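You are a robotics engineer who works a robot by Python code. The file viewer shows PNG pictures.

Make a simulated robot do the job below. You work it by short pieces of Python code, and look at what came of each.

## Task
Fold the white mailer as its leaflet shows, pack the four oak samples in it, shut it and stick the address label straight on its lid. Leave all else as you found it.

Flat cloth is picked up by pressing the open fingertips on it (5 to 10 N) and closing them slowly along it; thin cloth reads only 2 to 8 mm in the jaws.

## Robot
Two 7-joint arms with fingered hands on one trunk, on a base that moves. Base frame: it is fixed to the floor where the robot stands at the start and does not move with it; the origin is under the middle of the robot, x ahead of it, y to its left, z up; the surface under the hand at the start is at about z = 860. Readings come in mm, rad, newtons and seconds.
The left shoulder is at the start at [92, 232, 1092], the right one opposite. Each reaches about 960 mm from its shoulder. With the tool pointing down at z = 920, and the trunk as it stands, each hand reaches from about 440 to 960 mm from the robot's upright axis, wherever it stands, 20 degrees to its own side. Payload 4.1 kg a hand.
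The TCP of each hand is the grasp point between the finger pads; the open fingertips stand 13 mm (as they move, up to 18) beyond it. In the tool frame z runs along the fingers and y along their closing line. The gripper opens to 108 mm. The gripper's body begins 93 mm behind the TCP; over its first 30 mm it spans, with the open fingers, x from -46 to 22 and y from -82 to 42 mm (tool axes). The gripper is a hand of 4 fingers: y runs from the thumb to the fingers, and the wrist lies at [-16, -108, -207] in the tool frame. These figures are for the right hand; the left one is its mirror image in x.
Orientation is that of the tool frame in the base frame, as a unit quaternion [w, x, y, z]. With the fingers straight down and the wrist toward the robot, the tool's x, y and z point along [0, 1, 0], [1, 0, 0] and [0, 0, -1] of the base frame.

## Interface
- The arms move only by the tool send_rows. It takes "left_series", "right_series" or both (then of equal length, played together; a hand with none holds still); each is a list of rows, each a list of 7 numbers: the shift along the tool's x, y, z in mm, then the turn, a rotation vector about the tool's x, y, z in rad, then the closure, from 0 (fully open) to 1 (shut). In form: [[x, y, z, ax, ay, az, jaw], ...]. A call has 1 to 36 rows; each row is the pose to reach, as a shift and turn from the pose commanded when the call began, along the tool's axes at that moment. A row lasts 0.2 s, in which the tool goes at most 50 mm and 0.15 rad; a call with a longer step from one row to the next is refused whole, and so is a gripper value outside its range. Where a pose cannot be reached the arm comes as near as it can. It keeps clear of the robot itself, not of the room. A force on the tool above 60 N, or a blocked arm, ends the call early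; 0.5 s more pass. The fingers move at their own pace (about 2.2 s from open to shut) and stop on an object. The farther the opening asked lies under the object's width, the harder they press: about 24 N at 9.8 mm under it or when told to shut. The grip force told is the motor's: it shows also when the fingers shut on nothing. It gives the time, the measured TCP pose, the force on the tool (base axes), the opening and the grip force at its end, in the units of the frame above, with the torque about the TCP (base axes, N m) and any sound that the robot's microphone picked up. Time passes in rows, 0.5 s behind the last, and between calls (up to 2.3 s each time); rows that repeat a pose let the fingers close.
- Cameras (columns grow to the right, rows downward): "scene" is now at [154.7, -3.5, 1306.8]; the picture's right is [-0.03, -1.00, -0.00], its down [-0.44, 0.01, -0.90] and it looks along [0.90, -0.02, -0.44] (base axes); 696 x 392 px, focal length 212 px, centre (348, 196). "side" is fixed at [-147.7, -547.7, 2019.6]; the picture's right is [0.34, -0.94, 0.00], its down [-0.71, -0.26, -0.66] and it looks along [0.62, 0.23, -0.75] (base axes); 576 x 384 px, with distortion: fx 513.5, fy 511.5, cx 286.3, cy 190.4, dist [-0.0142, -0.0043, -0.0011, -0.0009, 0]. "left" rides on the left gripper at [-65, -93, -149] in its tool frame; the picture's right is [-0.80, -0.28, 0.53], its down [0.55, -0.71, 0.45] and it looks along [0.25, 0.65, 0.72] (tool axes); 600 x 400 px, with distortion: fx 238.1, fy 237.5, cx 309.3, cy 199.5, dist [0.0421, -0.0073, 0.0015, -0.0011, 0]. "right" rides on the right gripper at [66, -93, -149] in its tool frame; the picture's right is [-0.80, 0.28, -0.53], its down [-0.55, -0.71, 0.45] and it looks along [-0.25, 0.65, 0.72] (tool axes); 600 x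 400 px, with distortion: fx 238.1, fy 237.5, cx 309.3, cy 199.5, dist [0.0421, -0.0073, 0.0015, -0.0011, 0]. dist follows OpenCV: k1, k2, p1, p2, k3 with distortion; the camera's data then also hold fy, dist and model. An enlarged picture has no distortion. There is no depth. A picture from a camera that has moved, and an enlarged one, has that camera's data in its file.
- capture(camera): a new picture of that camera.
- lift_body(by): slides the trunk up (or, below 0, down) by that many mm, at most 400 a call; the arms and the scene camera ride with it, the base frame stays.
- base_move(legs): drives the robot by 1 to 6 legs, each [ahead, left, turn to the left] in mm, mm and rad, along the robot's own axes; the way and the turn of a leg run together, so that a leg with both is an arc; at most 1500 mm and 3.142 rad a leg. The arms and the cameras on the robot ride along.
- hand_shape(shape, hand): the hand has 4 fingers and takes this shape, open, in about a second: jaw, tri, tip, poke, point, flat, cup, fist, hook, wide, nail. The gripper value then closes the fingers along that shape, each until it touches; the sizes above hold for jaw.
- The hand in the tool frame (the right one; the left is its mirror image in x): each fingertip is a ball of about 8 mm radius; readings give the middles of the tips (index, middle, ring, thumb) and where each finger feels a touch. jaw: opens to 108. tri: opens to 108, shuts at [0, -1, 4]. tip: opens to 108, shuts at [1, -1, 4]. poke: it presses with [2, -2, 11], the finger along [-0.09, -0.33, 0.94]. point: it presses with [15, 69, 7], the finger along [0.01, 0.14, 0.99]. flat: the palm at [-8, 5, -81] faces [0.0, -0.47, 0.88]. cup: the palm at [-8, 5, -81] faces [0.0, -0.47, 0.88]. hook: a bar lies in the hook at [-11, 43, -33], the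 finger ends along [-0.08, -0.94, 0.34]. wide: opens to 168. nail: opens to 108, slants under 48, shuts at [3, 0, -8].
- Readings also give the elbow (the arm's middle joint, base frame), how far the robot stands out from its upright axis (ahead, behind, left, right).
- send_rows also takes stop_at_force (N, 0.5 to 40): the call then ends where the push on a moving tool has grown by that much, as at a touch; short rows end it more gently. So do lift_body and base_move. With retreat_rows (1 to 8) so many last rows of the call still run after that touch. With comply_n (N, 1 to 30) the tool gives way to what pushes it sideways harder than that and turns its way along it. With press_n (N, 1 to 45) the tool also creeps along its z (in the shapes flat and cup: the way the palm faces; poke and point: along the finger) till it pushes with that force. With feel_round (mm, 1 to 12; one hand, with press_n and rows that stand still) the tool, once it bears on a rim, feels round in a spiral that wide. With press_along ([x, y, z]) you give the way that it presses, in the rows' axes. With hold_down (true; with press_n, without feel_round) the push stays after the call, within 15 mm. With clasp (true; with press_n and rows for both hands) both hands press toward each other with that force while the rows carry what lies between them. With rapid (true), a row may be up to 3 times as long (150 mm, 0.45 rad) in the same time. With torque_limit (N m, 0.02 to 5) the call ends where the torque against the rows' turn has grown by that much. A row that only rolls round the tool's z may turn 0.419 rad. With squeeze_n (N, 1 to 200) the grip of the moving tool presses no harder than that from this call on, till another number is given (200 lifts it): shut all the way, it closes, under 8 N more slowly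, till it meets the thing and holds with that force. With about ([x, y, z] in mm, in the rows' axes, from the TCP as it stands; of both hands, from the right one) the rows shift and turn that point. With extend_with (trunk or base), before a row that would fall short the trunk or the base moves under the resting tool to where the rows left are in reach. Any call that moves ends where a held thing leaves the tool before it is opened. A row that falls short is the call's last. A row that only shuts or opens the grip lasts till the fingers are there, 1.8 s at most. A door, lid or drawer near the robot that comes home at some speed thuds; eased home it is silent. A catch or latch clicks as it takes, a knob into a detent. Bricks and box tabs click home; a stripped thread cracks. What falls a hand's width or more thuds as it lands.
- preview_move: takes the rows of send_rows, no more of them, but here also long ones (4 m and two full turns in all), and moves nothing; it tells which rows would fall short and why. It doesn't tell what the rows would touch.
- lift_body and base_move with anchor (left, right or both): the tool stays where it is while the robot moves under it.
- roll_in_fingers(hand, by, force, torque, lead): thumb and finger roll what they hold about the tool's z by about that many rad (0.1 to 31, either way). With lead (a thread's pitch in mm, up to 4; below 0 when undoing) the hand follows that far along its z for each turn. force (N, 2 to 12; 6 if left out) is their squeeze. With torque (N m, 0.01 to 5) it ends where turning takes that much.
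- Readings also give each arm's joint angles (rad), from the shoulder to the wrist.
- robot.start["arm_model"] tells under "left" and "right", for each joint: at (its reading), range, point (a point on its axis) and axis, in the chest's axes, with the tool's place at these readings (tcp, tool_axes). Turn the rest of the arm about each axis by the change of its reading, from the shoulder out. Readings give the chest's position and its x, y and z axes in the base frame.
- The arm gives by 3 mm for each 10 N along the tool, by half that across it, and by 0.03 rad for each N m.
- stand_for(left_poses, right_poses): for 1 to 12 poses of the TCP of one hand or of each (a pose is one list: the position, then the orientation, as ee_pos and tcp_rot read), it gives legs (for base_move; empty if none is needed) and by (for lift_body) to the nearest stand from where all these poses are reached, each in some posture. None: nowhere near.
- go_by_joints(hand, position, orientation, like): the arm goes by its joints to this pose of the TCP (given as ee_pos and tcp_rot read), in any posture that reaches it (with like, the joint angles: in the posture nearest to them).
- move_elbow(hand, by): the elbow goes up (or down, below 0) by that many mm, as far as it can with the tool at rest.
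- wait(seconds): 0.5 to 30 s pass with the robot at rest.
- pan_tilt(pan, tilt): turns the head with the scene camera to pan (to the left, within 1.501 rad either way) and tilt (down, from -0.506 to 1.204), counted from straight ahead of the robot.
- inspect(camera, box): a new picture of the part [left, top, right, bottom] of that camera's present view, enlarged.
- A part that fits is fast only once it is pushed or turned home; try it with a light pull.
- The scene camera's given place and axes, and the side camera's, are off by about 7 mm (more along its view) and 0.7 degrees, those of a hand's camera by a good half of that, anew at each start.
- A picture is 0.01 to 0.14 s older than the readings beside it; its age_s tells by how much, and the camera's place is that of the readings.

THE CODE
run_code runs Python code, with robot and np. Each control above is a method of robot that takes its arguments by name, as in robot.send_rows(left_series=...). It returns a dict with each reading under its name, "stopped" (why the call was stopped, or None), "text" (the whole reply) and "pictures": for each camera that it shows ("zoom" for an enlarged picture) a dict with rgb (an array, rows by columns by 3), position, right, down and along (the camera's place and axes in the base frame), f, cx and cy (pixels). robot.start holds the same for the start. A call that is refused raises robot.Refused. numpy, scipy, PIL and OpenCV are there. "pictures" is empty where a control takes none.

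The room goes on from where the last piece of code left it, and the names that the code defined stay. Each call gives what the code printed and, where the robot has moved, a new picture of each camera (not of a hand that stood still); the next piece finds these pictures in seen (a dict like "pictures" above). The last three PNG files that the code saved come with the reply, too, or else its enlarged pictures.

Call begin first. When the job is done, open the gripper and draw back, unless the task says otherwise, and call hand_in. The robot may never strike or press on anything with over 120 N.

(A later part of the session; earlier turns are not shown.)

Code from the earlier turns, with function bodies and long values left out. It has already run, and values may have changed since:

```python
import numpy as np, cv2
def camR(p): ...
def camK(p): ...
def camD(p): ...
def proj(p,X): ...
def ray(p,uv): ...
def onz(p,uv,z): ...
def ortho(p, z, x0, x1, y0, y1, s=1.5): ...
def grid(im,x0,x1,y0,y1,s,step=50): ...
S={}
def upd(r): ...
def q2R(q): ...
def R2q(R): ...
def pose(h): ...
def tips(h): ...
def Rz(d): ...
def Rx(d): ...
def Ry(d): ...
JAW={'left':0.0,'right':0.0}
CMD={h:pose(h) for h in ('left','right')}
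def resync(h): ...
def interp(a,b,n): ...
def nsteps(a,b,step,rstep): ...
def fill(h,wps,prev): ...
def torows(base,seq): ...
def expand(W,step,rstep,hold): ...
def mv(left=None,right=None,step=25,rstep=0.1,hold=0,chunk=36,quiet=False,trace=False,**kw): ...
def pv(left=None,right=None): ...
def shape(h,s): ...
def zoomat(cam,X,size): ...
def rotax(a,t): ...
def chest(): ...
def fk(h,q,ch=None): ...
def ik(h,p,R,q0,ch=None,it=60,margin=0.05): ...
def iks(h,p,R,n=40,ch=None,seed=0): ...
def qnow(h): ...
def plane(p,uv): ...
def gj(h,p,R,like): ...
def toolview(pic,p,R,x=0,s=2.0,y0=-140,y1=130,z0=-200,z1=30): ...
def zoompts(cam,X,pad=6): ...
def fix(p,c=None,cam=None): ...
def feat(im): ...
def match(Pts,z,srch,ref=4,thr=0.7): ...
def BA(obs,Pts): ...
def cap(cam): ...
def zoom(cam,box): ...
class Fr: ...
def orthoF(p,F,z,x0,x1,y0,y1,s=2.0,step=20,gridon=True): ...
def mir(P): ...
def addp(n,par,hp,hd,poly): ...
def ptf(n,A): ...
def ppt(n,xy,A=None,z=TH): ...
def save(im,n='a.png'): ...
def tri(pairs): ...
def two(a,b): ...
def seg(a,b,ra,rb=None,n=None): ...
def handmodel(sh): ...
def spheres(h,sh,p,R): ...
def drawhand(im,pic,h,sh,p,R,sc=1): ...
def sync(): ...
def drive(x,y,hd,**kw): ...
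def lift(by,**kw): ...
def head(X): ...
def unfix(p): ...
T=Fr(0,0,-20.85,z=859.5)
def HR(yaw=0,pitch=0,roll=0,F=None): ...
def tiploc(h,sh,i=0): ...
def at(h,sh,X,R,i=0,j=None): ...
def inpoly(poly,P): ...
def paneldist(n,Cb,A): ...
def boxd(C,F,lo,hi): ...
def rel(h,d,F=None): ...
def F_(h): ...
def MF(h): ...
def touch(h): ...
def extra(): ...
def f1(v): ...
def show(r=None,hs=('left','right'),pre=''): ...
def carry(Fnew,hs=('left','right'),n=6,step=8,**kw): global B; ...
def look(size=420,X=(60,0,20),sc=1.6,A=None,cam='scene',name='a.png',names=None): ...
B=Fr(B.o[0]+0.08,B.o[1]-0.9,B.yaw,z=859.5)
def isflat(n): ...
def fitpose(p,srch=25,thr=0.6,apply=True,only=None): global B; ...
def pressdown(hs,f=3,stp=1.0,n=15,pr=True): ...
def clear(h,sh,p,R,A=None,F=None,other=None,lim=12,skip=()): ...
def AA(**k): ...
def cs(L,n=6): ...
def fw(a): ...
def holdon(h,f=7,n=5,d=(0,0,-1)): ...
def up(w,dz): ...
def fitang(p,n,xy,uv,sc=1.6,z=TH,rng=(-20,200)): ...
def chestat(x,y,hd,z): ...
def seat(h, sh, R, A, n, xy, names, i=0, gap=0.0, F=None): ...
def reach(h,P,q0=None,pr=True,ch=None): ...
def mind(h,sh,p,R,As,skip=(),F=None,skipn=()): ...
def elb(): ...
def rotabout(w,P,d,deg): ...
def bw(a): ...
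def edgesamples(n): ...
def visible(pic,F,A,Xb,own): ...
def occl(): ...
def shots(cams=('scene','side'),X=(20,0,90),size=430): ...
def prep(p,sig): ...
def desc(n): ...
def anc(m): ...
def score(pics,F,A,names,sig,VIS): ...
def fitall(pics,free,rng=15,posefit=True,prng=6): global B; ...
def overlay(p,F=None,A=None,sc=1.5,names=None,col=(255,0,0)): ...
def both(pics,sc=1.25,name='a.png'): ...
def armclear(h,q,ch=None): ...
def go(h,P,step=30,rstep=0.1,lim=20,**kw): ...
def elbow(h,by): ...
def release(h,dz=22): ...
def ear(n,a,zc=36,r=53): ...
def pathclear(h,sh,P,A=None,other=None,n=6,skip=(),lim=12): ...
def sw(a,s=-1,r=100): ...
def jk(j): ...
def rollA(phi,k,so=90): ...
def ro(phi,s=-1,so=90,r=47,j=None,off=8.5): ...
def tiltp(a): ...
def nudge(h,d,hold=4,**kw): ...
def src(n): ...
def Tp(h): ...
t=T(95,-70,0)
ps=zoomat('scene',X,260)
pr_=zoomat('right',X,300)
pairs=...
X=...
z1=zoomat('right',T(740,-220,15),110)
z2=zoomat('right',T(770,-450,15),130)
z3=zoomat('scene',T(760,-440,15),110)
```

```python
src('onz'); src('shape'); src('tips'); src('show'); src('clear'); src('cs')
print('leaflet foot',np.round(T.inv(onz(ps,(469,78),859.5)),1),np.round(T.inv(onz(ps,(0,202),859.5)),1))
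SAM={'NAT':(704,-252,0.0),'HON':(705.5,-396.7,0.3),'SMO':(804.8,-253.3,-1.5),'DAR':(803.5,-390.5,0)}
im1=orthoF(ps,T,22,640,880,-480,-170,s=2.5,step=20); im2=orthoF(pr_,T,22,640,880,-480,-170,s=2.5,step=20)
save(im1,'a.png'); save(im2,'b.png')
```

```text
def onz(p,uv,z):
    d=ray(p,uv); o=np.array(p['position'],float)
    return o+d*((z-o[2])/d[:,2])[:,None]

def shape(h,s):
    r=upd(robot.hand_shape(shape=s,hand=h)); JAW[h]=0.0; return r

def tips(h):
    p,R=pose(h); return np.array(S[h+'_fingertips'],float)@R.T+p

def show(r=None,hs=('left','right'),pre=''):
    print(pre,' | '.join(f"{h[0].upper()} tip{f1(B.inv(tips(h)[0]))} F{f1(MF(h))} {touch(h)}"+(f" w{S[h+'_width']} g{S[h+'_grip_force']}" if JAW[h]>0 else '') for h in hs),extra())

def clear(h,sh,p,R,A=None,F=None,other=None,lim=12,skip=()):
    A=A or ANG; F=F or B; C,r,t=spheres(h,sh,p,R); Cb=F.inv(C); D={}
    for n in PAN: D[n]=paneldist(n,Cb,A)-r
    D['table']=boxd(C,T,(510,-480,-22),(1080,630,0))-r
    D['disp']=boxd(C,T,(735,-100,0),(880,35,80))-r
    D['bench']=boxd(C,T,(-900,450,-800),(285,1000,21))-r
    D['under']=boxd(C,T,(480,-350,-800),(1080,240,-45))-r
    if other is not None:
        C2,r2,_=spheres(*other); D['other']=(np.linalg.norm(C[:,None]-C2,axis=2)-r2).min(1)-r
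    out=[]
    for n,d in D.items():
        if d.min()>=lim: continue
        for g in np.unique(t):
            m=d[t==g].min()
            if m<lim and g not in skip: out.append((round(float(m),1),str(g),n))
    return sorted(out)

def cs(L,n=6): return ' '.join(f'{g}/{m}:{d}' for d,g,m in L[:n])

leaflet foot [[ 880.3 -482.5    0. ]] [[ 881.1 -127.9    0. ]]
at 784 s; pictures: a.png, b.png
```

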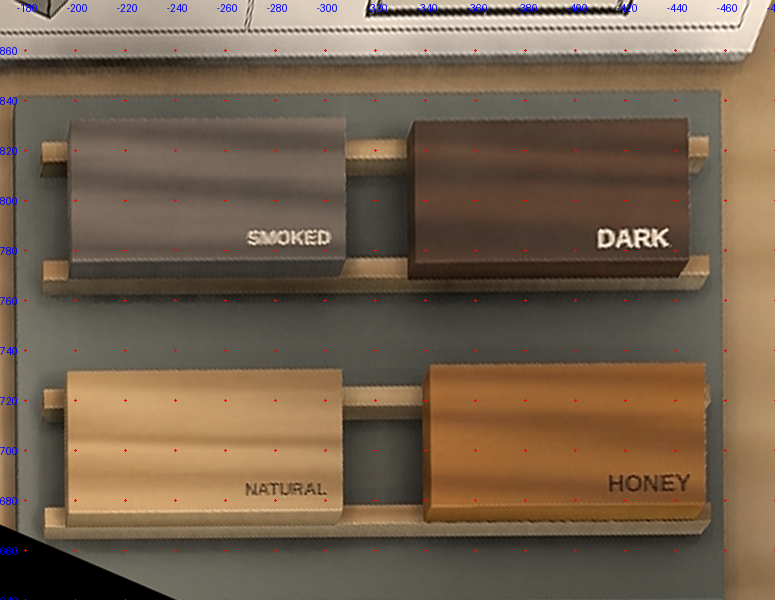

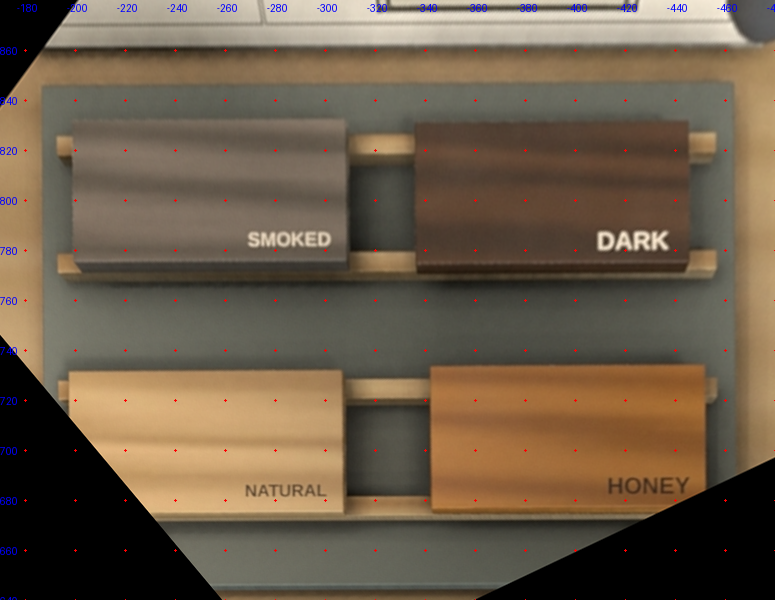

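```python
SAM={'NAT':(703.8,-252.3),'HON':(706,-397),'SMO':(804.2,-253.2),'DAR':(803.5,-390.5)}
shape('right','tri')
R0T=HR(0,0,F=T)
a,b=SAM['NAT']
go('right',[(T(a,b-4,120),R0T,0.45)],hold=3)
print(S['right_fingertips'],S['right_width'])
go('right',[(T(a,b-4,48),R0T,0.75)],hold=4)
print(S['right_fingertips'],S['right_width']); print(np.round(T.inv(tips('right')),1))
mv(right=[(T(a,b-4,28),R0T,0.75)],step=1.5,stop_at_force=2)
print(np.round(T.inv(tips('right')),1),Tp('right'),S['right_force'],S['right_touch'])
```

```text
L tip[-126.9 168.1 295.7] F[0.1 0.1 -0.3] - | R tip[87.9 -487.0 113.9] F[0.3 0.0 -0.4] - w60.3 g0.1 
[[9.1, 37.2, 4.5], [-9.8, 38.4, 3.5], [-27.0, -7.9, -59.8], [-4.4, -37.7, 2.8]] 60.3
 L tip[-127.3 167.9 295.9] F[-0.4 -0.0 0.2] - | R tip[71.1 -485.0 42.0] F[0.0 0.1 -0.2] - w27.5 g0.2 
[[9.2, 20.5, 4.5], [-9.0, 20.7, 4.0], [-27.0, -7.9, -59.8], [-1.6, -22.1, 2.8]] 27.5
[[ 723.9 -247.4   42. ]
 [ 724.  -265.6   42.6]
 [ 695.4 -283.3  106.5]
 [ 681.3 -258.1   43.8]]
  !! right err 10.4 0.005
 L tip[-127.1 168.0 295.8] F[0.4 0.7 -0.3] - | R tip[72.8 -486.6 34.2] F[-0.5 0.3 -0.2] - w28.1 g0.0 stopped in row 9 (right hand): the force on the tool changed by as much as was asked; the commanded pose now lies on the row's line, as far along as the tool got
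[[ 725.7 -249.    34.2]
 [ 725.1 -267.3   34.2]
 [ 696.5 -284.9   98.1]
 [ 682.3 -259.7   35.4]] [ 704.4 -258.2   38.2] [-0.4, 0.4, -0.2] [[9.7, 25.8, 9.5], [-8.2, 27.0, 8.6], None, None]
at 791 s; pictures: scene, right, side
```

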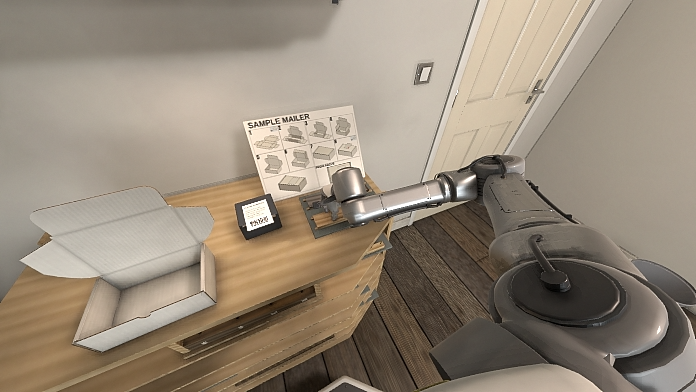

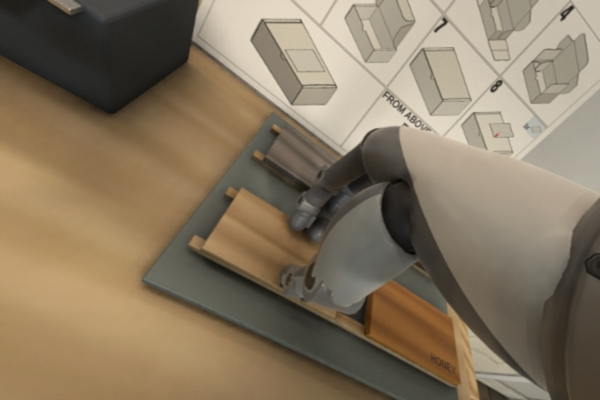

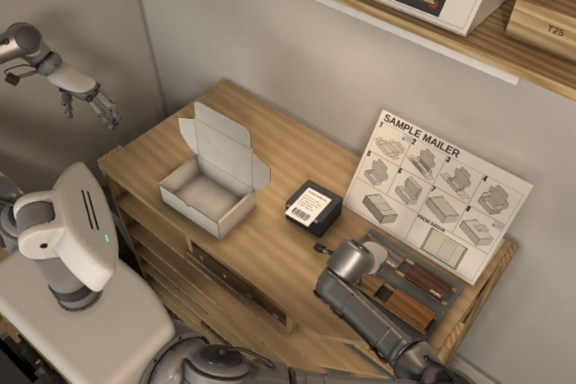

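```python
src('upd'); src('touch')
mv(right=[(T(a,b-4,28),R0T,0.75)],step=1.5,stop_at_force=3.5)
print(np.round(T.inv(tips('right')),1),Tp('right'),S['right_force']); 
r=robot.wait(seconds=0.6); upd(r); print(r.get('right_mean force'),r.get('right_touch'))
```

```text
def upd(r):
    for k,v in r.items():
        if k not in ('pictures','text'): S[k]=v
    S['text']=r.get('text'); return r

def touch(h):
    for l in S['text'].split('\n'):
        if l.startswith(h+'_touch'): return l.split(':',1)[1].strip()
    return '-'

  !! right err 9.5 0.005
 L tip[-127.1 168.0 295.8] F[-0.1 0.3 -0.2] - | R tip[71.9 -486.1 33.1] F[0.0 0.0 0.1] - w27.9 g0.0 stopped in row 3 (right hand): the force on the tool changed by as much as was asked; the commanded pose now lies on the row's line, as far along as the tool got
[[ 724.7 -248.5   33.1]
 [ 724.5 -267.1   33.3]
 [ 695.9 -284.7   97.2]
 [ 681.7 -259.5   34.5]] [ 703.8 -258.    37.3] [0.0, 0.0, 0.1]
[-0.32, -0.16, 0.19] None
at 793 s; pictures: scene, side
```

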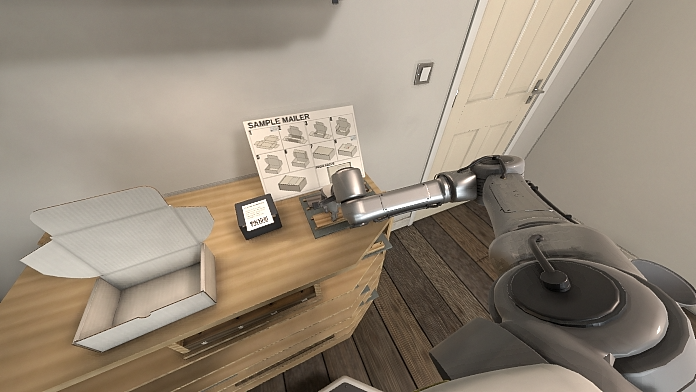

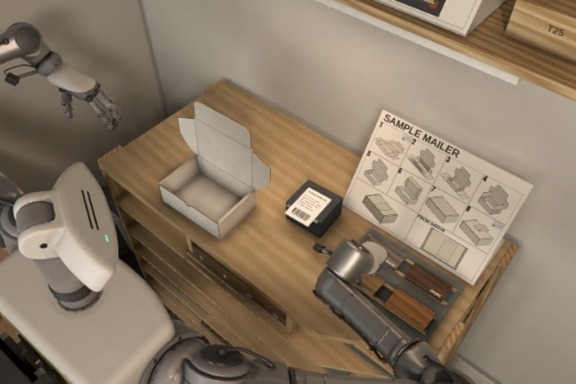

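```python
r=upd(robot.send_rows(right_series=[[0,0,0,0,0,0,0.75]]*7,press_n=3)); resync('right')
print(np.round(T.inv(tips('right')),1),Tp('right'),r.get('right_mean force'),r.get('right_touch'))
mv(right=[(T(a,b-3,55),R0T,0.75),(T(a,b-3,55),R0T,0.28)],hold=3)
print(S['right_fingertips'],S['right_width']); print(np.round(T.inv(tips('right')),1))
```

```text
[[ 726.5 -249.3   32.5]
 [ 724.7 -267.4   33.5]
 [ 696.2 -285.1   97.4]
 [ 681.9 -259.3   33.6]] [ 704.  -258.3   37.5] [-0.19, -0.17, 3.27] [None, None, None, [2.0, -26.1, 13.1]]
 L tip[-127.3 167.9 296.0] F[0.3 0.1 -0.1] - | R tip[95.6 -484.6 51.1] F[-0.0 0.1 -0.1] - w77.8 g0.1 
[[8.9, 45.9, 4.7], [-9.9, 46.5, 4.1], [-27.0, -7.9, -59.8], [-4.5, -46.4, 3.0]] 77.8
[[ 748.3 -245.6   51.1]
 [ 749.  -264.4   51.6]
 [ 694.7 -282.1  115.5]
 [ 656.1 -259.4   52.8]]
at 796 s; pictures: scene, right, side
```

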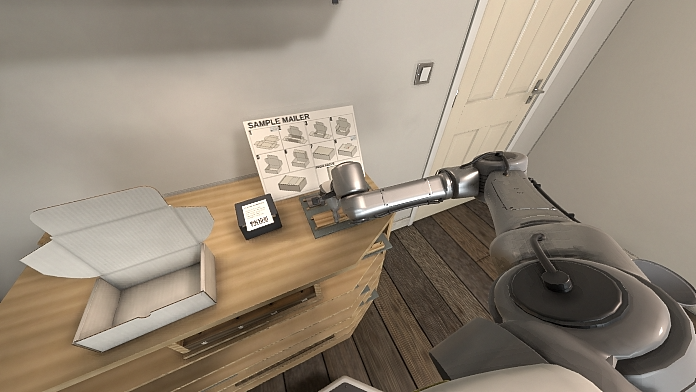

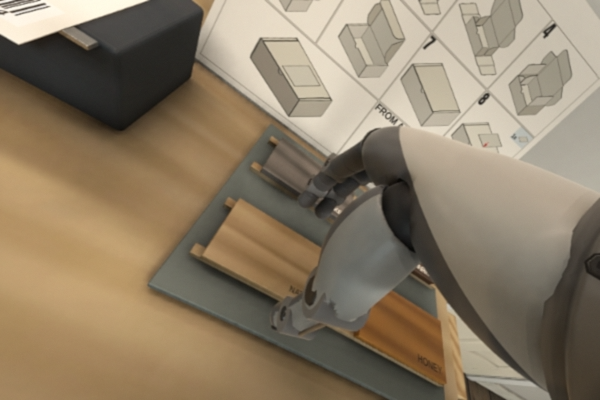

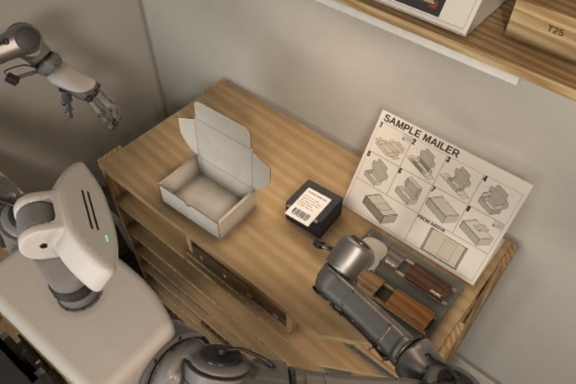

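```python
def pick(n,zt=24.7,sq=10):
    a,b=SAM[n]; b+=2
    mv(right=[(T(a,b,50),R0T,0.28)],hold=1,quiet=True)
    r=mv(right=[(T(a,b,zt),R0T,0.28)],step=5,hold=2,stop_at_force=6,quiet=True)
    print('down',Tp('right'),np.round(T.inv(tips('right')),1)[[0,1,3]].tolist(),r['stopped'])
    if r['stopped']: return
    r=mv(right=[(T(a,b,zt),R0T,0.42)],hold=1,quiet=True,squeeze_n=sq)
    r=mv(right=[(T(a,b,zt),R0T,1.0)],hold=4,squeeze_n=sq)
    print(S['right_fingertips'])
    r=mv(right=[(T(a,b,zt+25),R0T,1.0)],step=4,hold=3,stop_at_force=6)
pick('NAT')
z1=zoom('right',[130,100,430,380]); save(z1['rgb'],'a.png')
```

```text
down [ 703.1 -249.7   22.8] [[749.0, -240.6, 18.1], [749.7, -259.4, 18.6], [656.7, -254.4, 19.8]] None
 L tip[-127.2 167.9 295.9] F[-0.1 -0.1 0.1] - | R tip[85.2 -478.1 19.2] F[0.8 -0.2 0.1] [[10.0, 28.8, 3.5], [-9.2, 28.8, 3.3], -, [-3.7, -27.5, 2.1]] w51.8 g9.7 
[[9.5, 34.7, 4.0], [-8.4, 34.0, 4.5], [-27.0, -4.5, -71.0], [-3.3, -35.2, 2.9]]
 L tip[-127.3 167.9 295.9] F[-0.5 -0.1 0.0] - | R tip[85.1 -478.3 44.3] F[-0.0 -0.1 -0.3] [[10.4, 29.4, 4.3], [-8.5, 28.9, 3.8], -, [-2.9, -27.4, 3.2]] w51.8 g9.9
at 804 s; pictures: scene, right, side, a.png
```

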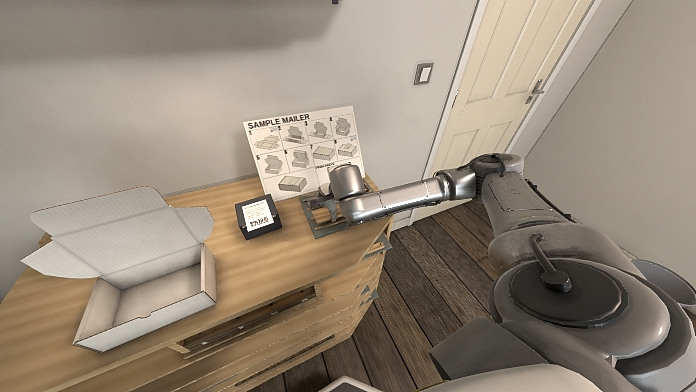

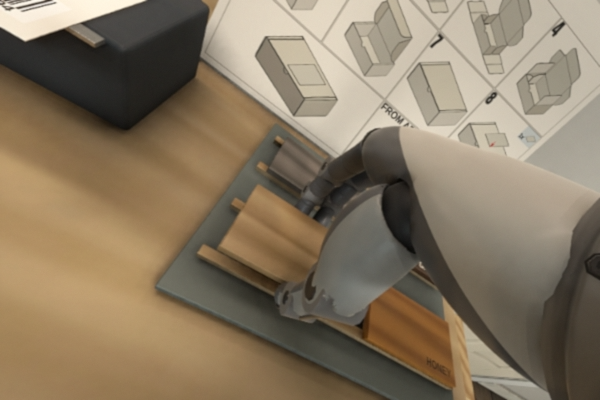

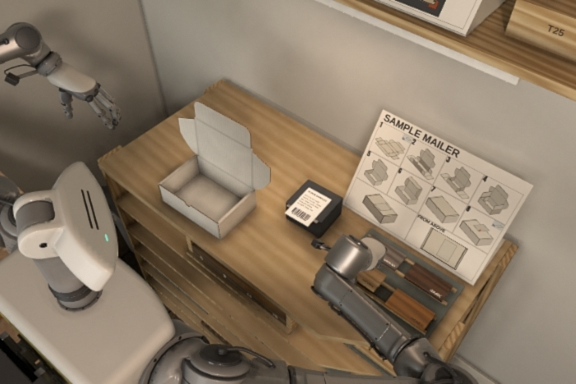

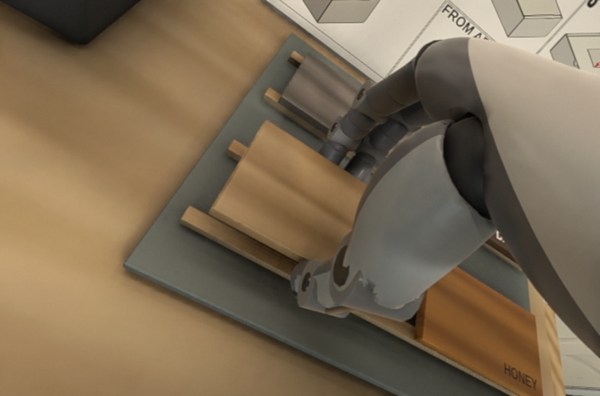

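```python
go('right',[(T(690,-240,170),R0T,1.0)],step=20)
head(B(20,0,60))
pics=shots(); fitall(pics,['lid','dustL','dustR']); both(pics)
print(np.round(T.inv(B.o),1),B.yaw-T.yaw)
for yaw,pit in ((0,0),(90,0),(20,0)):
  for x in (-5,0,5):
    for j in ('jaw0.5','jaw0.3'):
        print(yaw,x,j,cs(clear('right',j,B(x,0,12),HR(yaw,pit),lim=15),8))
```

```text
L tip[-127.3 168.1 295.9] F[-0.5 -1.2 0.4] - | R tip[70.9 -467.9 163.0] F[-0.3 0.1 -1.0] [[9.7, 29.2, 4.3], [-9.2, 29.0, 3.9], -, [-2.4, -27.9, 3.6]] w51.3 g9.8 
pose [-0.7 -0.2 -0.4] {'lid': -3.0, 'dustL': 4.0, 'dustR': -1.0}
[625.2 232.6   0. ] 2.832271937929825
0 -5 jaw0.5 tip1/base:-2.6 tip0/base:-2.0 tip3/base:-1.8 tip1/table:-0.1 tip0/table:0.5 tip3/table:0.7 tip2/base:1.3 tip2/table:3.8
0 -5 jaw0.3 tip1/base:-2.6 tip0/base:-1.9 tip3/base:-1.7 tip1/table:-0.1 tip0/table:0.6 tip3/table:0.8 tip2/base:1.2 tip2/table:3.7
0 0 jaw0.5 tip1/base:-2.6 tip0/base:-2.0 tip3/base:-1.8 tip1/table:-0.1 tip0/table:0.5 tip3/table:0.7 tip2/base:1.3 tip2/table:3.8
0 0 jaw0.3 tip1/base:-2.6 tip0/base:-1.9 tip3/base:-1.7 tip1/table:-0.1 tip0/table:0.6 tip3/table:0.8 tip2/base:1.2 tip2/table:3.7
0 5 jaw0.5 tip1/base:-2.6 tip0/base:-2.0 tip3/base:-1.8 tip1/table:-0.1 tip0/table:0.5 tip3/table:0.7 tip2/base:1.3 tip2/table:3.8
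0 5 jaw0.3 tip1/base:-2.6 tip0/base:-1.9 tip3/base:-1.7 tip1/table:-0.1 tip0/table:0.6 tip3/table:0.8 tip2/base:1.2 f1/back:2.1
90 -5 jaw0.5 tip1/base:-2.6 tip0/base:-2.0 tip3/base:-1.8 tip1/table:-0.1 tip0/table:0.5 tip3/table:0.7 tip2/base:1.3 tip2/table:3.8
90 -5 jaw0.3 tip1/base:-2.6 tip0/base:-1.9 tip3/base:-1.7 tip1/table:-0.1 tip0/table:0.6 tip3/table:0.8 tip2/base:1.2 tip2/table:3.7
90 0 jaw0.5 tip1/base:-2.6 tip0/base:-2.0 tip3/base:-1.8 tip1/table:-0.1 tip0/table:0.5 tip3/table:0.7 tip2/base:1.3 tip2/table:3.8
90 0 jaw0.3 tip1/base:-2.6 tip0/base:-1.9 tip3/base:-1.7 tip1/table:-0.1 tip0/table:0.6 tip3/table:0.8 tip2/base:1.2 tip2/table:3.7
90 5 jaw0.5 tip1/base:-2.6 tip0/base:-2.0 tip3/base:-1.8 tip1/table:-0.1 tip0/table:0.5 tip3/table:0.7 tip2/base:1.3 tip2/table:3.8
90 5 jaw0.3 tip1/base:-2.6 tip0/base:-1.9 tip3/base:-1.7 tip1/table:-0.1 tip0/table:0.6 tip3/table:0.8 tip2/base:1.2 tip2/table:3.7
20 -5 jaw0.5 tip1/base:-2.6 tip0/base:-2.0 tip3/base:-1.8 tip1/table:-0.1 tip0/table:0.5 tip3/table:0.7 tip2/base:1.3 tip2/table:3.8
20 -5 jaw0.3 tip1/base:-2.6 tip0/base:-1.9 tip3/base:-1.7 tip1/table:-0.1 tip0/table:0.6 tip3/table:0.8 tip2/base:1.2 tip2/table:3.7
20 0 jaw0.5 tip1/base:-2.6 tip0/base:-2.0 tip3/base:-1.8 tip1/table:-0.1 tip0/table:0.5 tip3/table:0.7 tip2/base:1.3 tip2/table:3.8
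20 0 jaw0.3 tip1/base:-2.6 tip0/base:-1.9 tip3/base:-1.7 tip1/table:-0.1 tip0/table:0.6 tip3/table:0.8 tip2/base:1.2 tip2/table:3.7
20 5 jaw0.5 tip1/base:-2.6 tip0/base:-2.0 tip3/base:-1.8 tip1/table:-0.1 tip0/table:0.5 tip3/table:0.7 tip2/base:1.3 tip2/table:3.8
20 5 jaw0.3 tip1/base:-2.6 tip0/base:-1.9 tip3/base:-1.7 f2/back:-1.2 tip1/table:-0.1 tip0/table:0.6 tip3/table:0.8 tip2/base:1.2
at 808 s; pictures: scene, right, side, a.png
```

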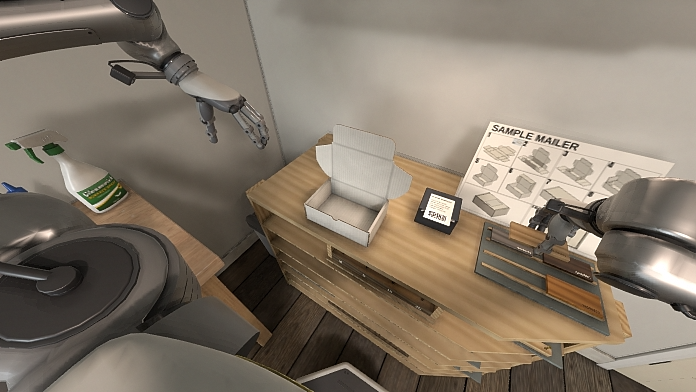

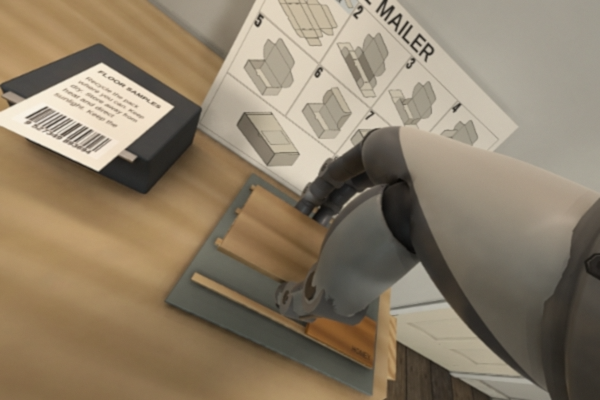

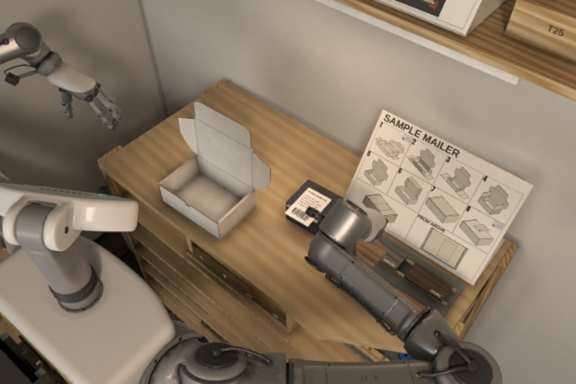

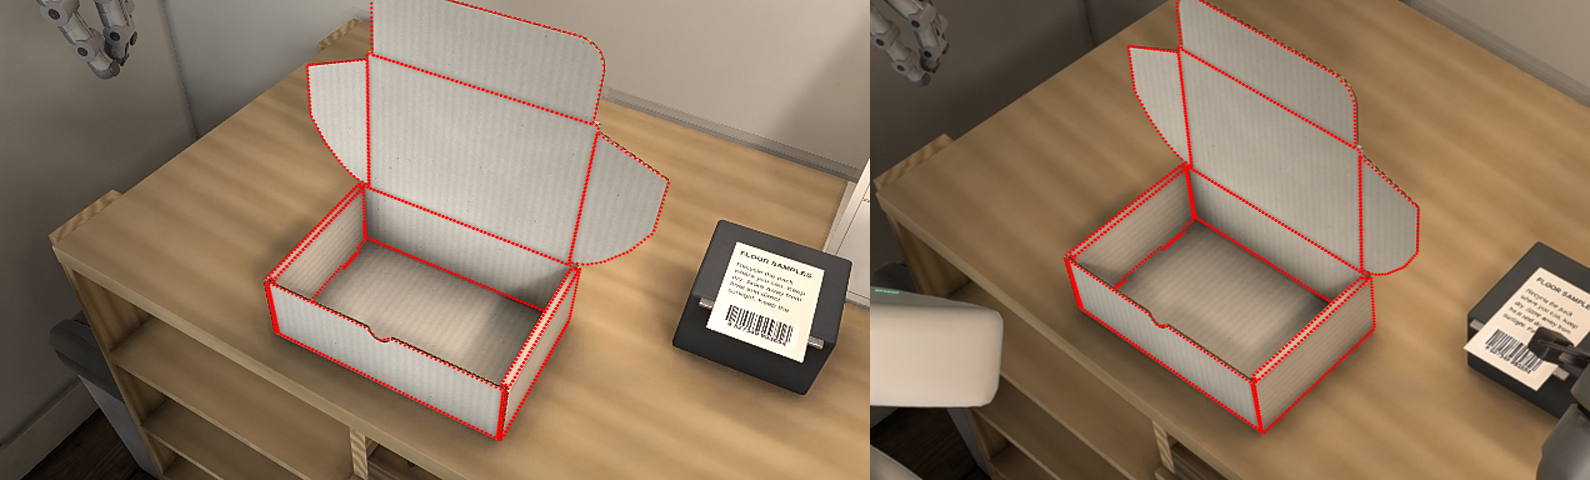

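```python
def clw(*a,**k): return [c for c in clear(*a,**k) if c[2] not in('base','table')]
for x in (-8,-4,0):
    for j in ('jaw0.5','jaw0.4'):
        for z in (16,60,110):
            print(x,j,z,cs(clw('right',j,B(x,0,z),HR(0,0),lim=16),5))
P=[(T(620,-50,170),HR(0,0),1.0),(B(-20,0,150),HR(0,0),1.0),(B(-4,0,100),HR(0,0),1.0),(B(-4,0,16),HR(0,0),1.0)]
Fl=fill('right',P,(CMD['right'][0],CMD['right'][1],JAW['right']))
print(robot.preview_move(right_series=torows(CMD['right'],Fl))['text'])
print(reach('right',Fl,pr=True))
```

```text
-8 jaw0.5 16 th/front:14.9
-8 jaw0.5 60 
-8 jaw0.5 110 
-8 jaw0.4 16 th/front:12.8
-8 jaw0.4 60 
-8 jaw0.4 110 
-4 jaw0.5 16 
-4 jaw0.5 60 
-4 jaw0.5 110 
-4 jaw0.4 16 f1/back:14.0
-4 jaw0.4 60 f1/lid:16.0
-4 jaw0.4 110 
0 jaw0.5 16 f1/back:12.7 f1/lid:15.8
0 jaw0.5 60 f1/lid:14.7
0 jaw0.5 110 
0 jaw0.4 16 f1/back:10.0 f1/lid:13.2 f2/back:14.4
0 jaw0.4 60 f1/lid:12.0
0 jaw0.4 110 f1/lid:15.0
every row is in reach
right fingertips at the last pose, as now bent (base frame): [[697.0, -4.0, 873.0], [692.0, -21.0, 873.0], [650.0, -27.0, 948.0], [629.0, 5.0, 874.0]]
   ik 0.0 0.0 [ 1.27  0.65 -1.24  2.33  0.79 -1.82  1.8 ] elbow T [ 557. -406.  321.] wrist T [513. -72. 377.]
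   ik 0.0 0.0 [ 1.51 -0.05 -1.32  1.56  0.8  -1.74  1.84] elbow T [ 537. -129.  331.] wrist T [498. 210. 357.]
   ik 0.0 0.0 [ 1.46 -0.06 -1.4   1.49  0.75 -1.65  1.83] elbow T [ 533. -131.  306.] wrist T [514. 211. 307.]
   ik 0.0 0.0 [ 1.35 -0.11 -1.53  1.38  0.66 -1.53  1.87] elbow T [ 518. -128.  263.] wrist T [514. 211. 223.]
[(np.float64(0.010559796287959113), np.float64(4.218572240812728e-05), array([ 1.273,  0.651, -1.24 ,  2.332,  0.786, -1.825,  1.8  ]), array([ 376.004, -577.949, 1180.471])), (np.float64(0.029143744650107627), np.float64(7.512007233307134e-05), array([ 1.514, -0.047, -1.323,  1.563,  0.8  , -1.741,  1.837]), array([ 455.765, -311.686, 1190.12 ])), (np.float64(0.017135353476102646), np.float64(2.3078370474701106e-05), array([ 1.457, -0.062, -1.403,  1.486,  0.746, -1.645,  1.83 ]), array([ 451.264, -311.768, 1165.918])), (np.float64(0.009976702226716863), np.float64(1.4843381069146803e-05), array([ 1.353, -0.107, -1.533,  1.382,  0.659, -1.525,  1.865]), array([ 438.595, -304.46 , 1122.852]))]
at 808 s; pictures: scene, side
```

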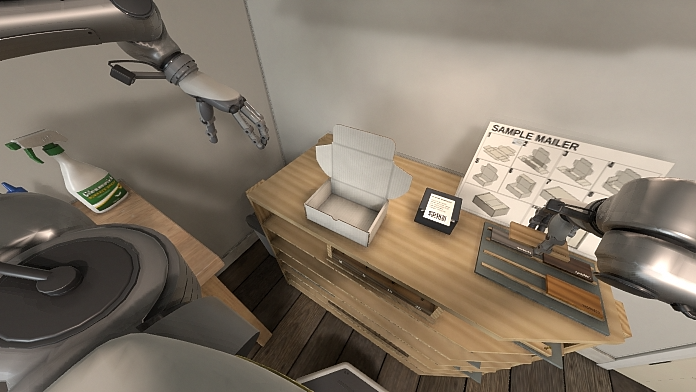

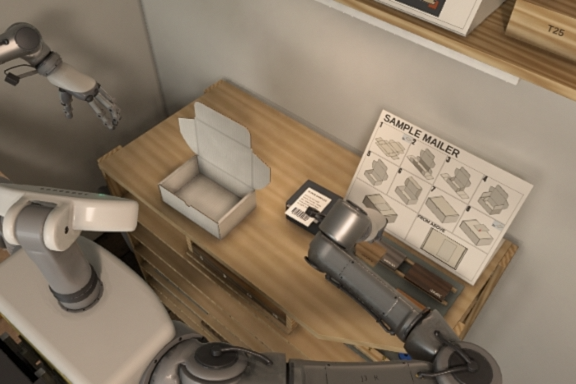

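```python
RB=HR(0,0)
go('right',[(T(620,-50,160),RB,1.0),(B(-20,0,130),RB,1.0),(B(-4,0,95),RB,1.0)],step=25)
mv(right=[(B(-4,0,32),RB,1.0)],step=12,hold=1,stop_at_force=5)
mv(right=[(B(-4,0,10),RB,1.0)],step=2,stop_at_force=3.5)
print(np.round(B.inv(pose('right')[0]),1))
```

```text
L tip[-127.6 167.7 295.8] F[0.5 0.2 -0.8] - | R tip[26.9 10.9 92.1] F[-0.6 -0.2 -0.1] [[9.0, 27.4, 4.1], [-8.5, 28.4, 4.1], -, [-3.0, -28.6, 2.8]] w51.4 g10.1 
 L tip[-127.5 167.6 295.9] F[0.4 0.5 -0.3] - | R tip[25.9 11.0 29.2] F[0.1 -0.1 -0.8] [[9.4, 27.7, 4.6], [-9.4, 29.0, 3.8], -, [-2.9, -29.1, 1.9]] w51.4 g10.4 
  !! right err 7.0 0.009
 L tip[-127.6 167.7 295.8] F[0.6 1.0 0.6] - | R tip[26.8 9.9 12.6] F[0.6 0.8 0.8] [[9.0, 28.4, 3.9], [-10.1, 28.0, 5.6], -, [-1.9, -29.1, 3.3]] w51.4 g10.1 stopped in row 11 (right hand): the force on the tool changed by as much as was asked; the commanded pose now lies on the row's line, as far along as the tool got
[-5.3  0.9 16.8]
at 820 s; pictures: scene, right, side
```

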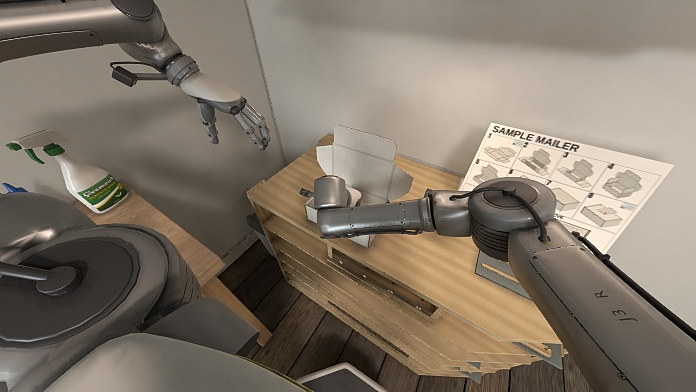

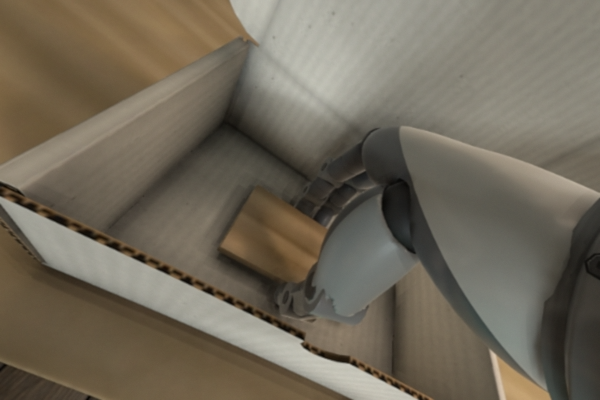

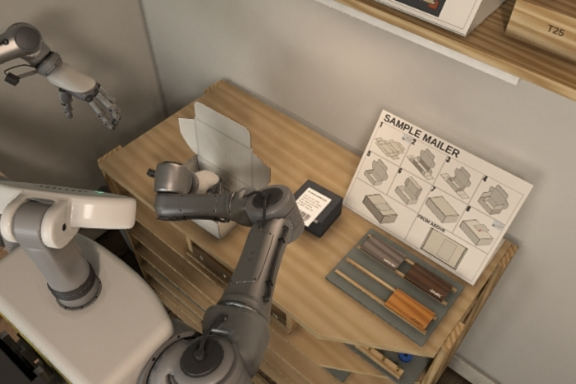

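```python
p=CMD['right'][0]+np.array([0,0,0.8])
mv(right=[(p,RB,1.0)],quiet=True)
mv(right=[(p,RB,0.39)],hold=3)
mv(right=[(B(-4,0,40),RB,0.39),(B(-6,0,100),RB,0.39)],step=12,stop_at_force=6)
z1=cap('right'); save(z1['rgb'],'a.png')
a,b=SAM['HON']
go('right',[(B(-20,0,140),RB,0.39),(T(620,-50,160),RB,0.28),(T(a-20,b+2,130),R0T,0.28),(T(a,b+2,60),R0T,0.28)],step=35)
```

```text
L tip[-127.6 167.7 295.8] F[-0.4 -0.1 0.3] - | R tip[34.4 9.5 12.8] F[-0.0 -0.0 0.4] - w66.1 g0.1 
 L tip[-127.6 167.7 295.9] F[-0.4 -1.0 0.0] - | R tip[34.9 9.2 96.5] F[0.8 -0.3 0.5] - w65.5 g0.0 
 L tip[-127.8 166.1 296.1] F[0.0 -0.4 -0.8] - | R tip[97.7 -623.7 54.4] F[-0.5 0.6 0.2] - w78.6 g0.0
at 832 s; pictures: scene, right, side, a.png
```

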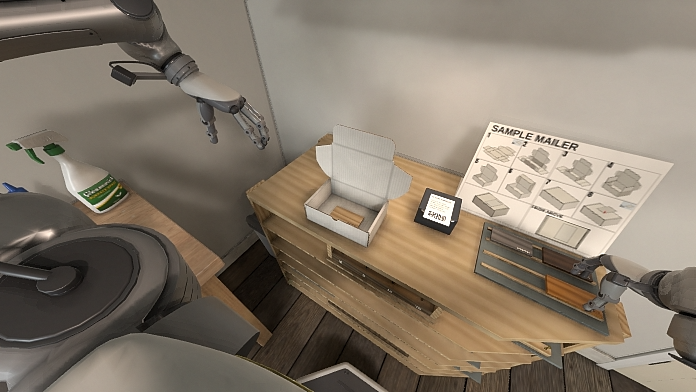

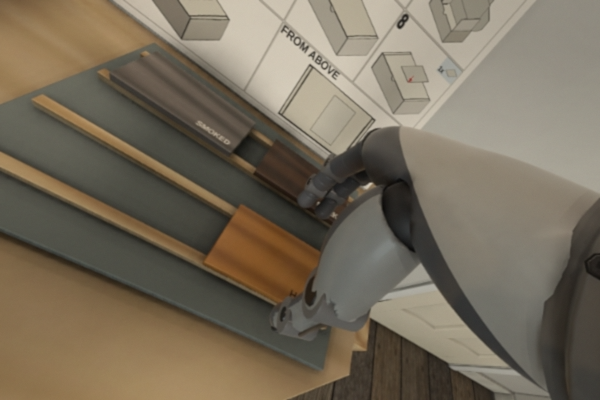

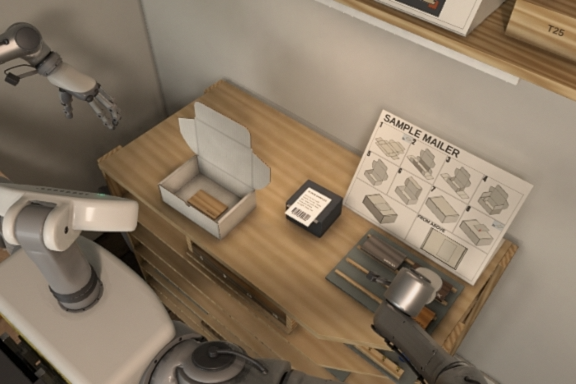

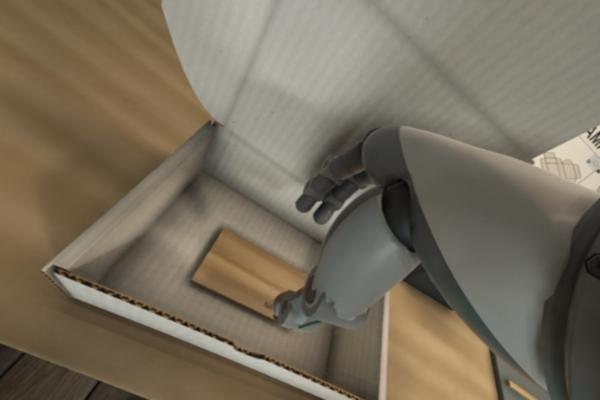

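```python
pick('HON',zt=25.5)
z1=zoom('right',[130,100,430,380]); save(z1['rgb'],'a.png')
```

```text
down [ 705.9 -395.7   25.3] [[752.4, -385.5, 19.9], [751.7, -404.4, 21.3], [658.2, -401.2, 22.5]] None
 L tip[-127.7 166.3 296.0] F[-0.2 -0.1 -0.0] - | R tip[84.3 -623.7 20.3] F[-0.0 0.1 0.0] [[9.6, 27.6, 4.1], [-8.7, 27.9, 3.9], -, [-3.0, -29.0, 2.3]] w52.4 g9.7 
[[9.4, 34.4, 4.8], [-9.2, 33.7, 4.4], [-26.5, -3.8, -70.3], [-2.7, -34.2, 3.4]]
 L tip[-127.7 166.2 296.0] F[-0.2 -0.3 0.0] - | R tip[83.8 -624.5 45.0] F[0.1 0.0 -0.5] [[10.0, 27.9, 4.0], [-9.9, 28.1, 3.2], -, [-2.4, -29.1, 2.9]] w52.4 g10.4
at 841 s; pictures: scene, right, side, a.png
```

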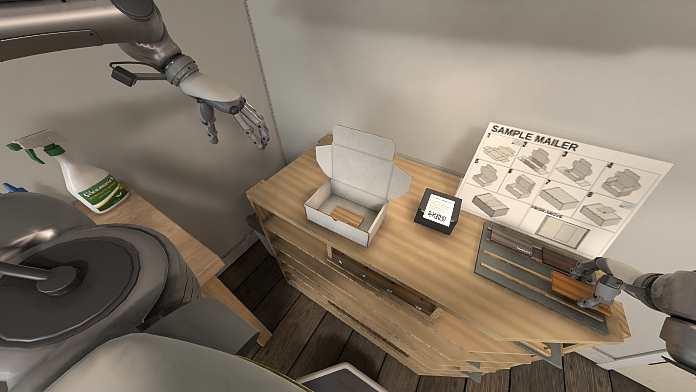

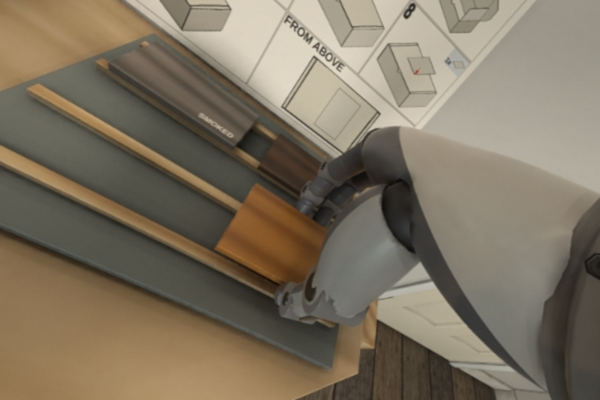

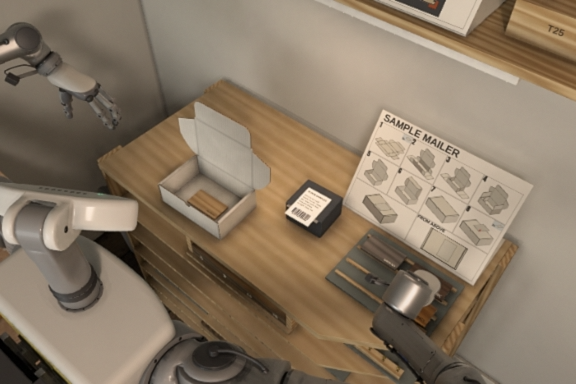

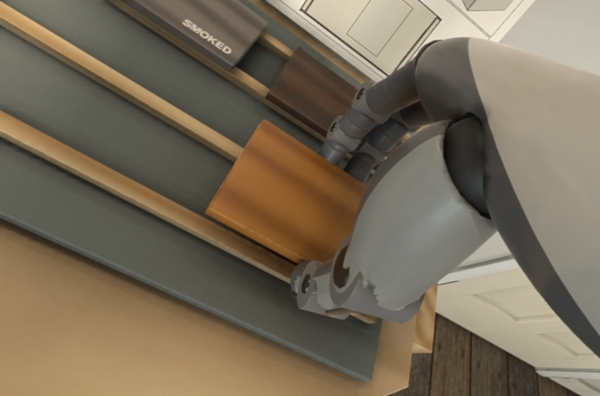

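```python
def put(k):
    p=pose('right')[0]; a,b,_=T.inv(p)
    go('right',[(T(a-10,b,110),R0T,1.0),(T(640,min(b+100,-150),160),R0T,1.0),(T(620,-50,160),RB,1.0),(B(-20,0,130),RB,1.0),(B(-4,0,95),RB,1.0)],step=25)
    if S['right_width']<45: print('LOST?'); return False
    z0=11.5+8*k
    r=mv(right=[(B(-4,0,z0+12),RB,1.0)],step=12,hold=1,stop_at_force=5,quiet=True)
    if r['stopped']: print(r['stopped']); return False
    r=mv(right=[(B(-4,0,z0-6),RB,1.0)],step=1.5,stop_at_force=3)
    q=B.inv(pose('right')[0]); print(np.round(q,1),'expected',z0)
    return abs(q[2]-z0)<3.5
def letgo():
    p=CMD['right'][0]+np.array([0,0,0.3])
    mv(right=[(p,RB,0.39)],hold=3,quiet=True)
    mv(right=[(p+[0,0,25],RB,0.39),(B(-6,0,100),RB,0.39)],step=12,stop_at_force=6)
    z1=cap('right'); save(z1['rgb'],'a.png')
def above(n):
    a,b=SAM[n]
    go('right',[(B(-20,0,140),RB,0.39),(T(620,-50,160),RB,0.28),(T(660,b+40,150),R0T,0.28),(T(a-10,b+2,100),R0T,0.28),(T(a,b+2,60),R0T,0.28)],step=35)
ok=put(1); print(ok)
if ok: letgo()
```

```text
L tip[-126.8 167.4 295.1] F[-0.2 -0.1 0.2] - | R tip[28.1 11.8 90.6] F[0.4 0.5 -0.2] [[9.2, 28.3, 4.5], [-9.0, 28.1, 3.4], -, [-2.7, -29.3, 3.3]] w51.9 g10.2 
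  !! right err 5.8 0.006
 L tip[-126.5 167.1 295.0] F[-0.2 0.4 -0.3] - | R tip[29.4 9.6 13.5] F[-0.5 0.9 2.3] [[9.5, 28.0, 4.9], [-10.3, 28.1, 3.3], -, [-3.1, -28.8, 2.7]] w52.2 g10.1 stopped in row 11 (right hand): the force on the tool changed by as much as was asked; the commanded pose now lies on the row's line, as far along as the tool got
[-3.7 -0.1 19.3] expected 19.5
True
 L tip[-126.5 167.2 295.0] F[0.9 0.7 -0.3] - | R tip[34.4 11.9 94.7] F[0.8 0.2 -0.4] - w65.8 g0.0
at 860 s; pictures: scene, right, side, a.png
```

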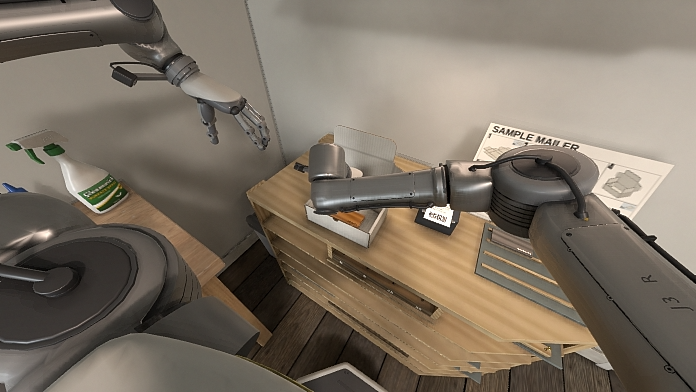

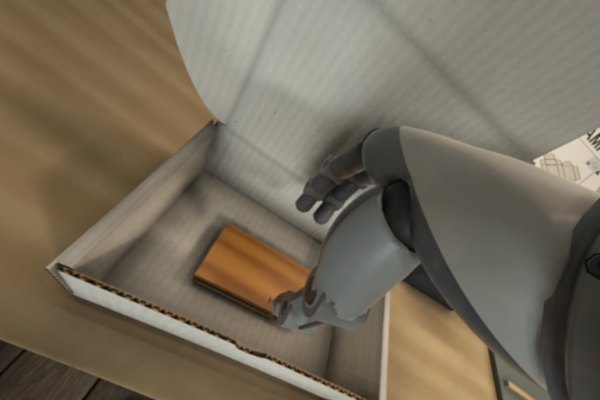

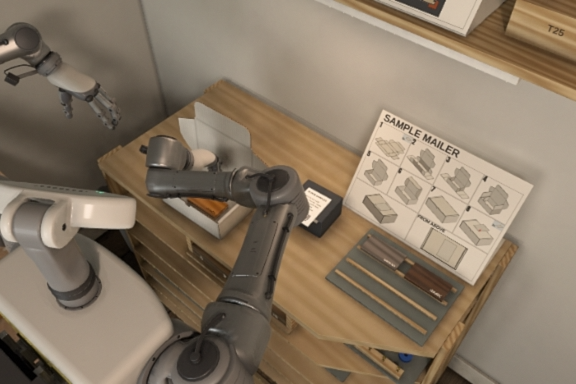

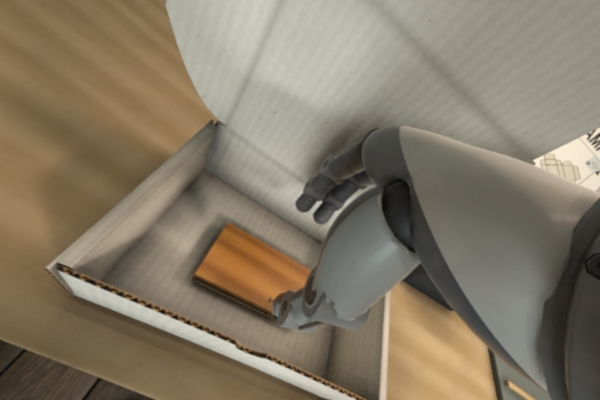

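```python
above('SMO'); pick('SMO',zt=25.5)
z1=zoom('right',[130,100,430,380]); save(z1['rgb'],'a.png')
```

```text
L tip[-126.3 167.0 295.0] F[-0.1 -0.1 0.3] - | R tip[200.0 -484.2 54.3] F[-0.0 -0.2 0.3] - w78.1 g0.1 
down [ 802.2 -250.8   25.7] [[848.3, -241.3, 19.9], [849.1, -261.5, 22.2], [755.5, -255.8, 23.2]] None
 L tip[-126.5 166.8 296.1] F[0.0 0.1 -0.1] - | R tip[188.2 -483.5 22.1] F[0.1 -0.1 0.1] [[10.1, 28.3, 4.8], [-9.8, 29.1, 4.7], -, [-4.1, -28.6, 3.1]] w52.3 g10.4 
[[9.9, 34.8, 3.4], [-8.4, 33.4, 3.5], [-27.3, -5.8, -71.0], [-3.6, -35.0, 2.8]]
 L tip[-126.5 166.8 296.1] F[0.1 -0.0 0.2] - | R tip[188.3 -483.5 46.5] F[0.1 -0.4 -0.3] [[9.6, 27.9, 4.5], [-9.6, 29.0, 4.3], -, [-3.0, -27.7, 3.2]] w52.6 g9.7
at 873 s; pictures: scene, right, side, a.png
```

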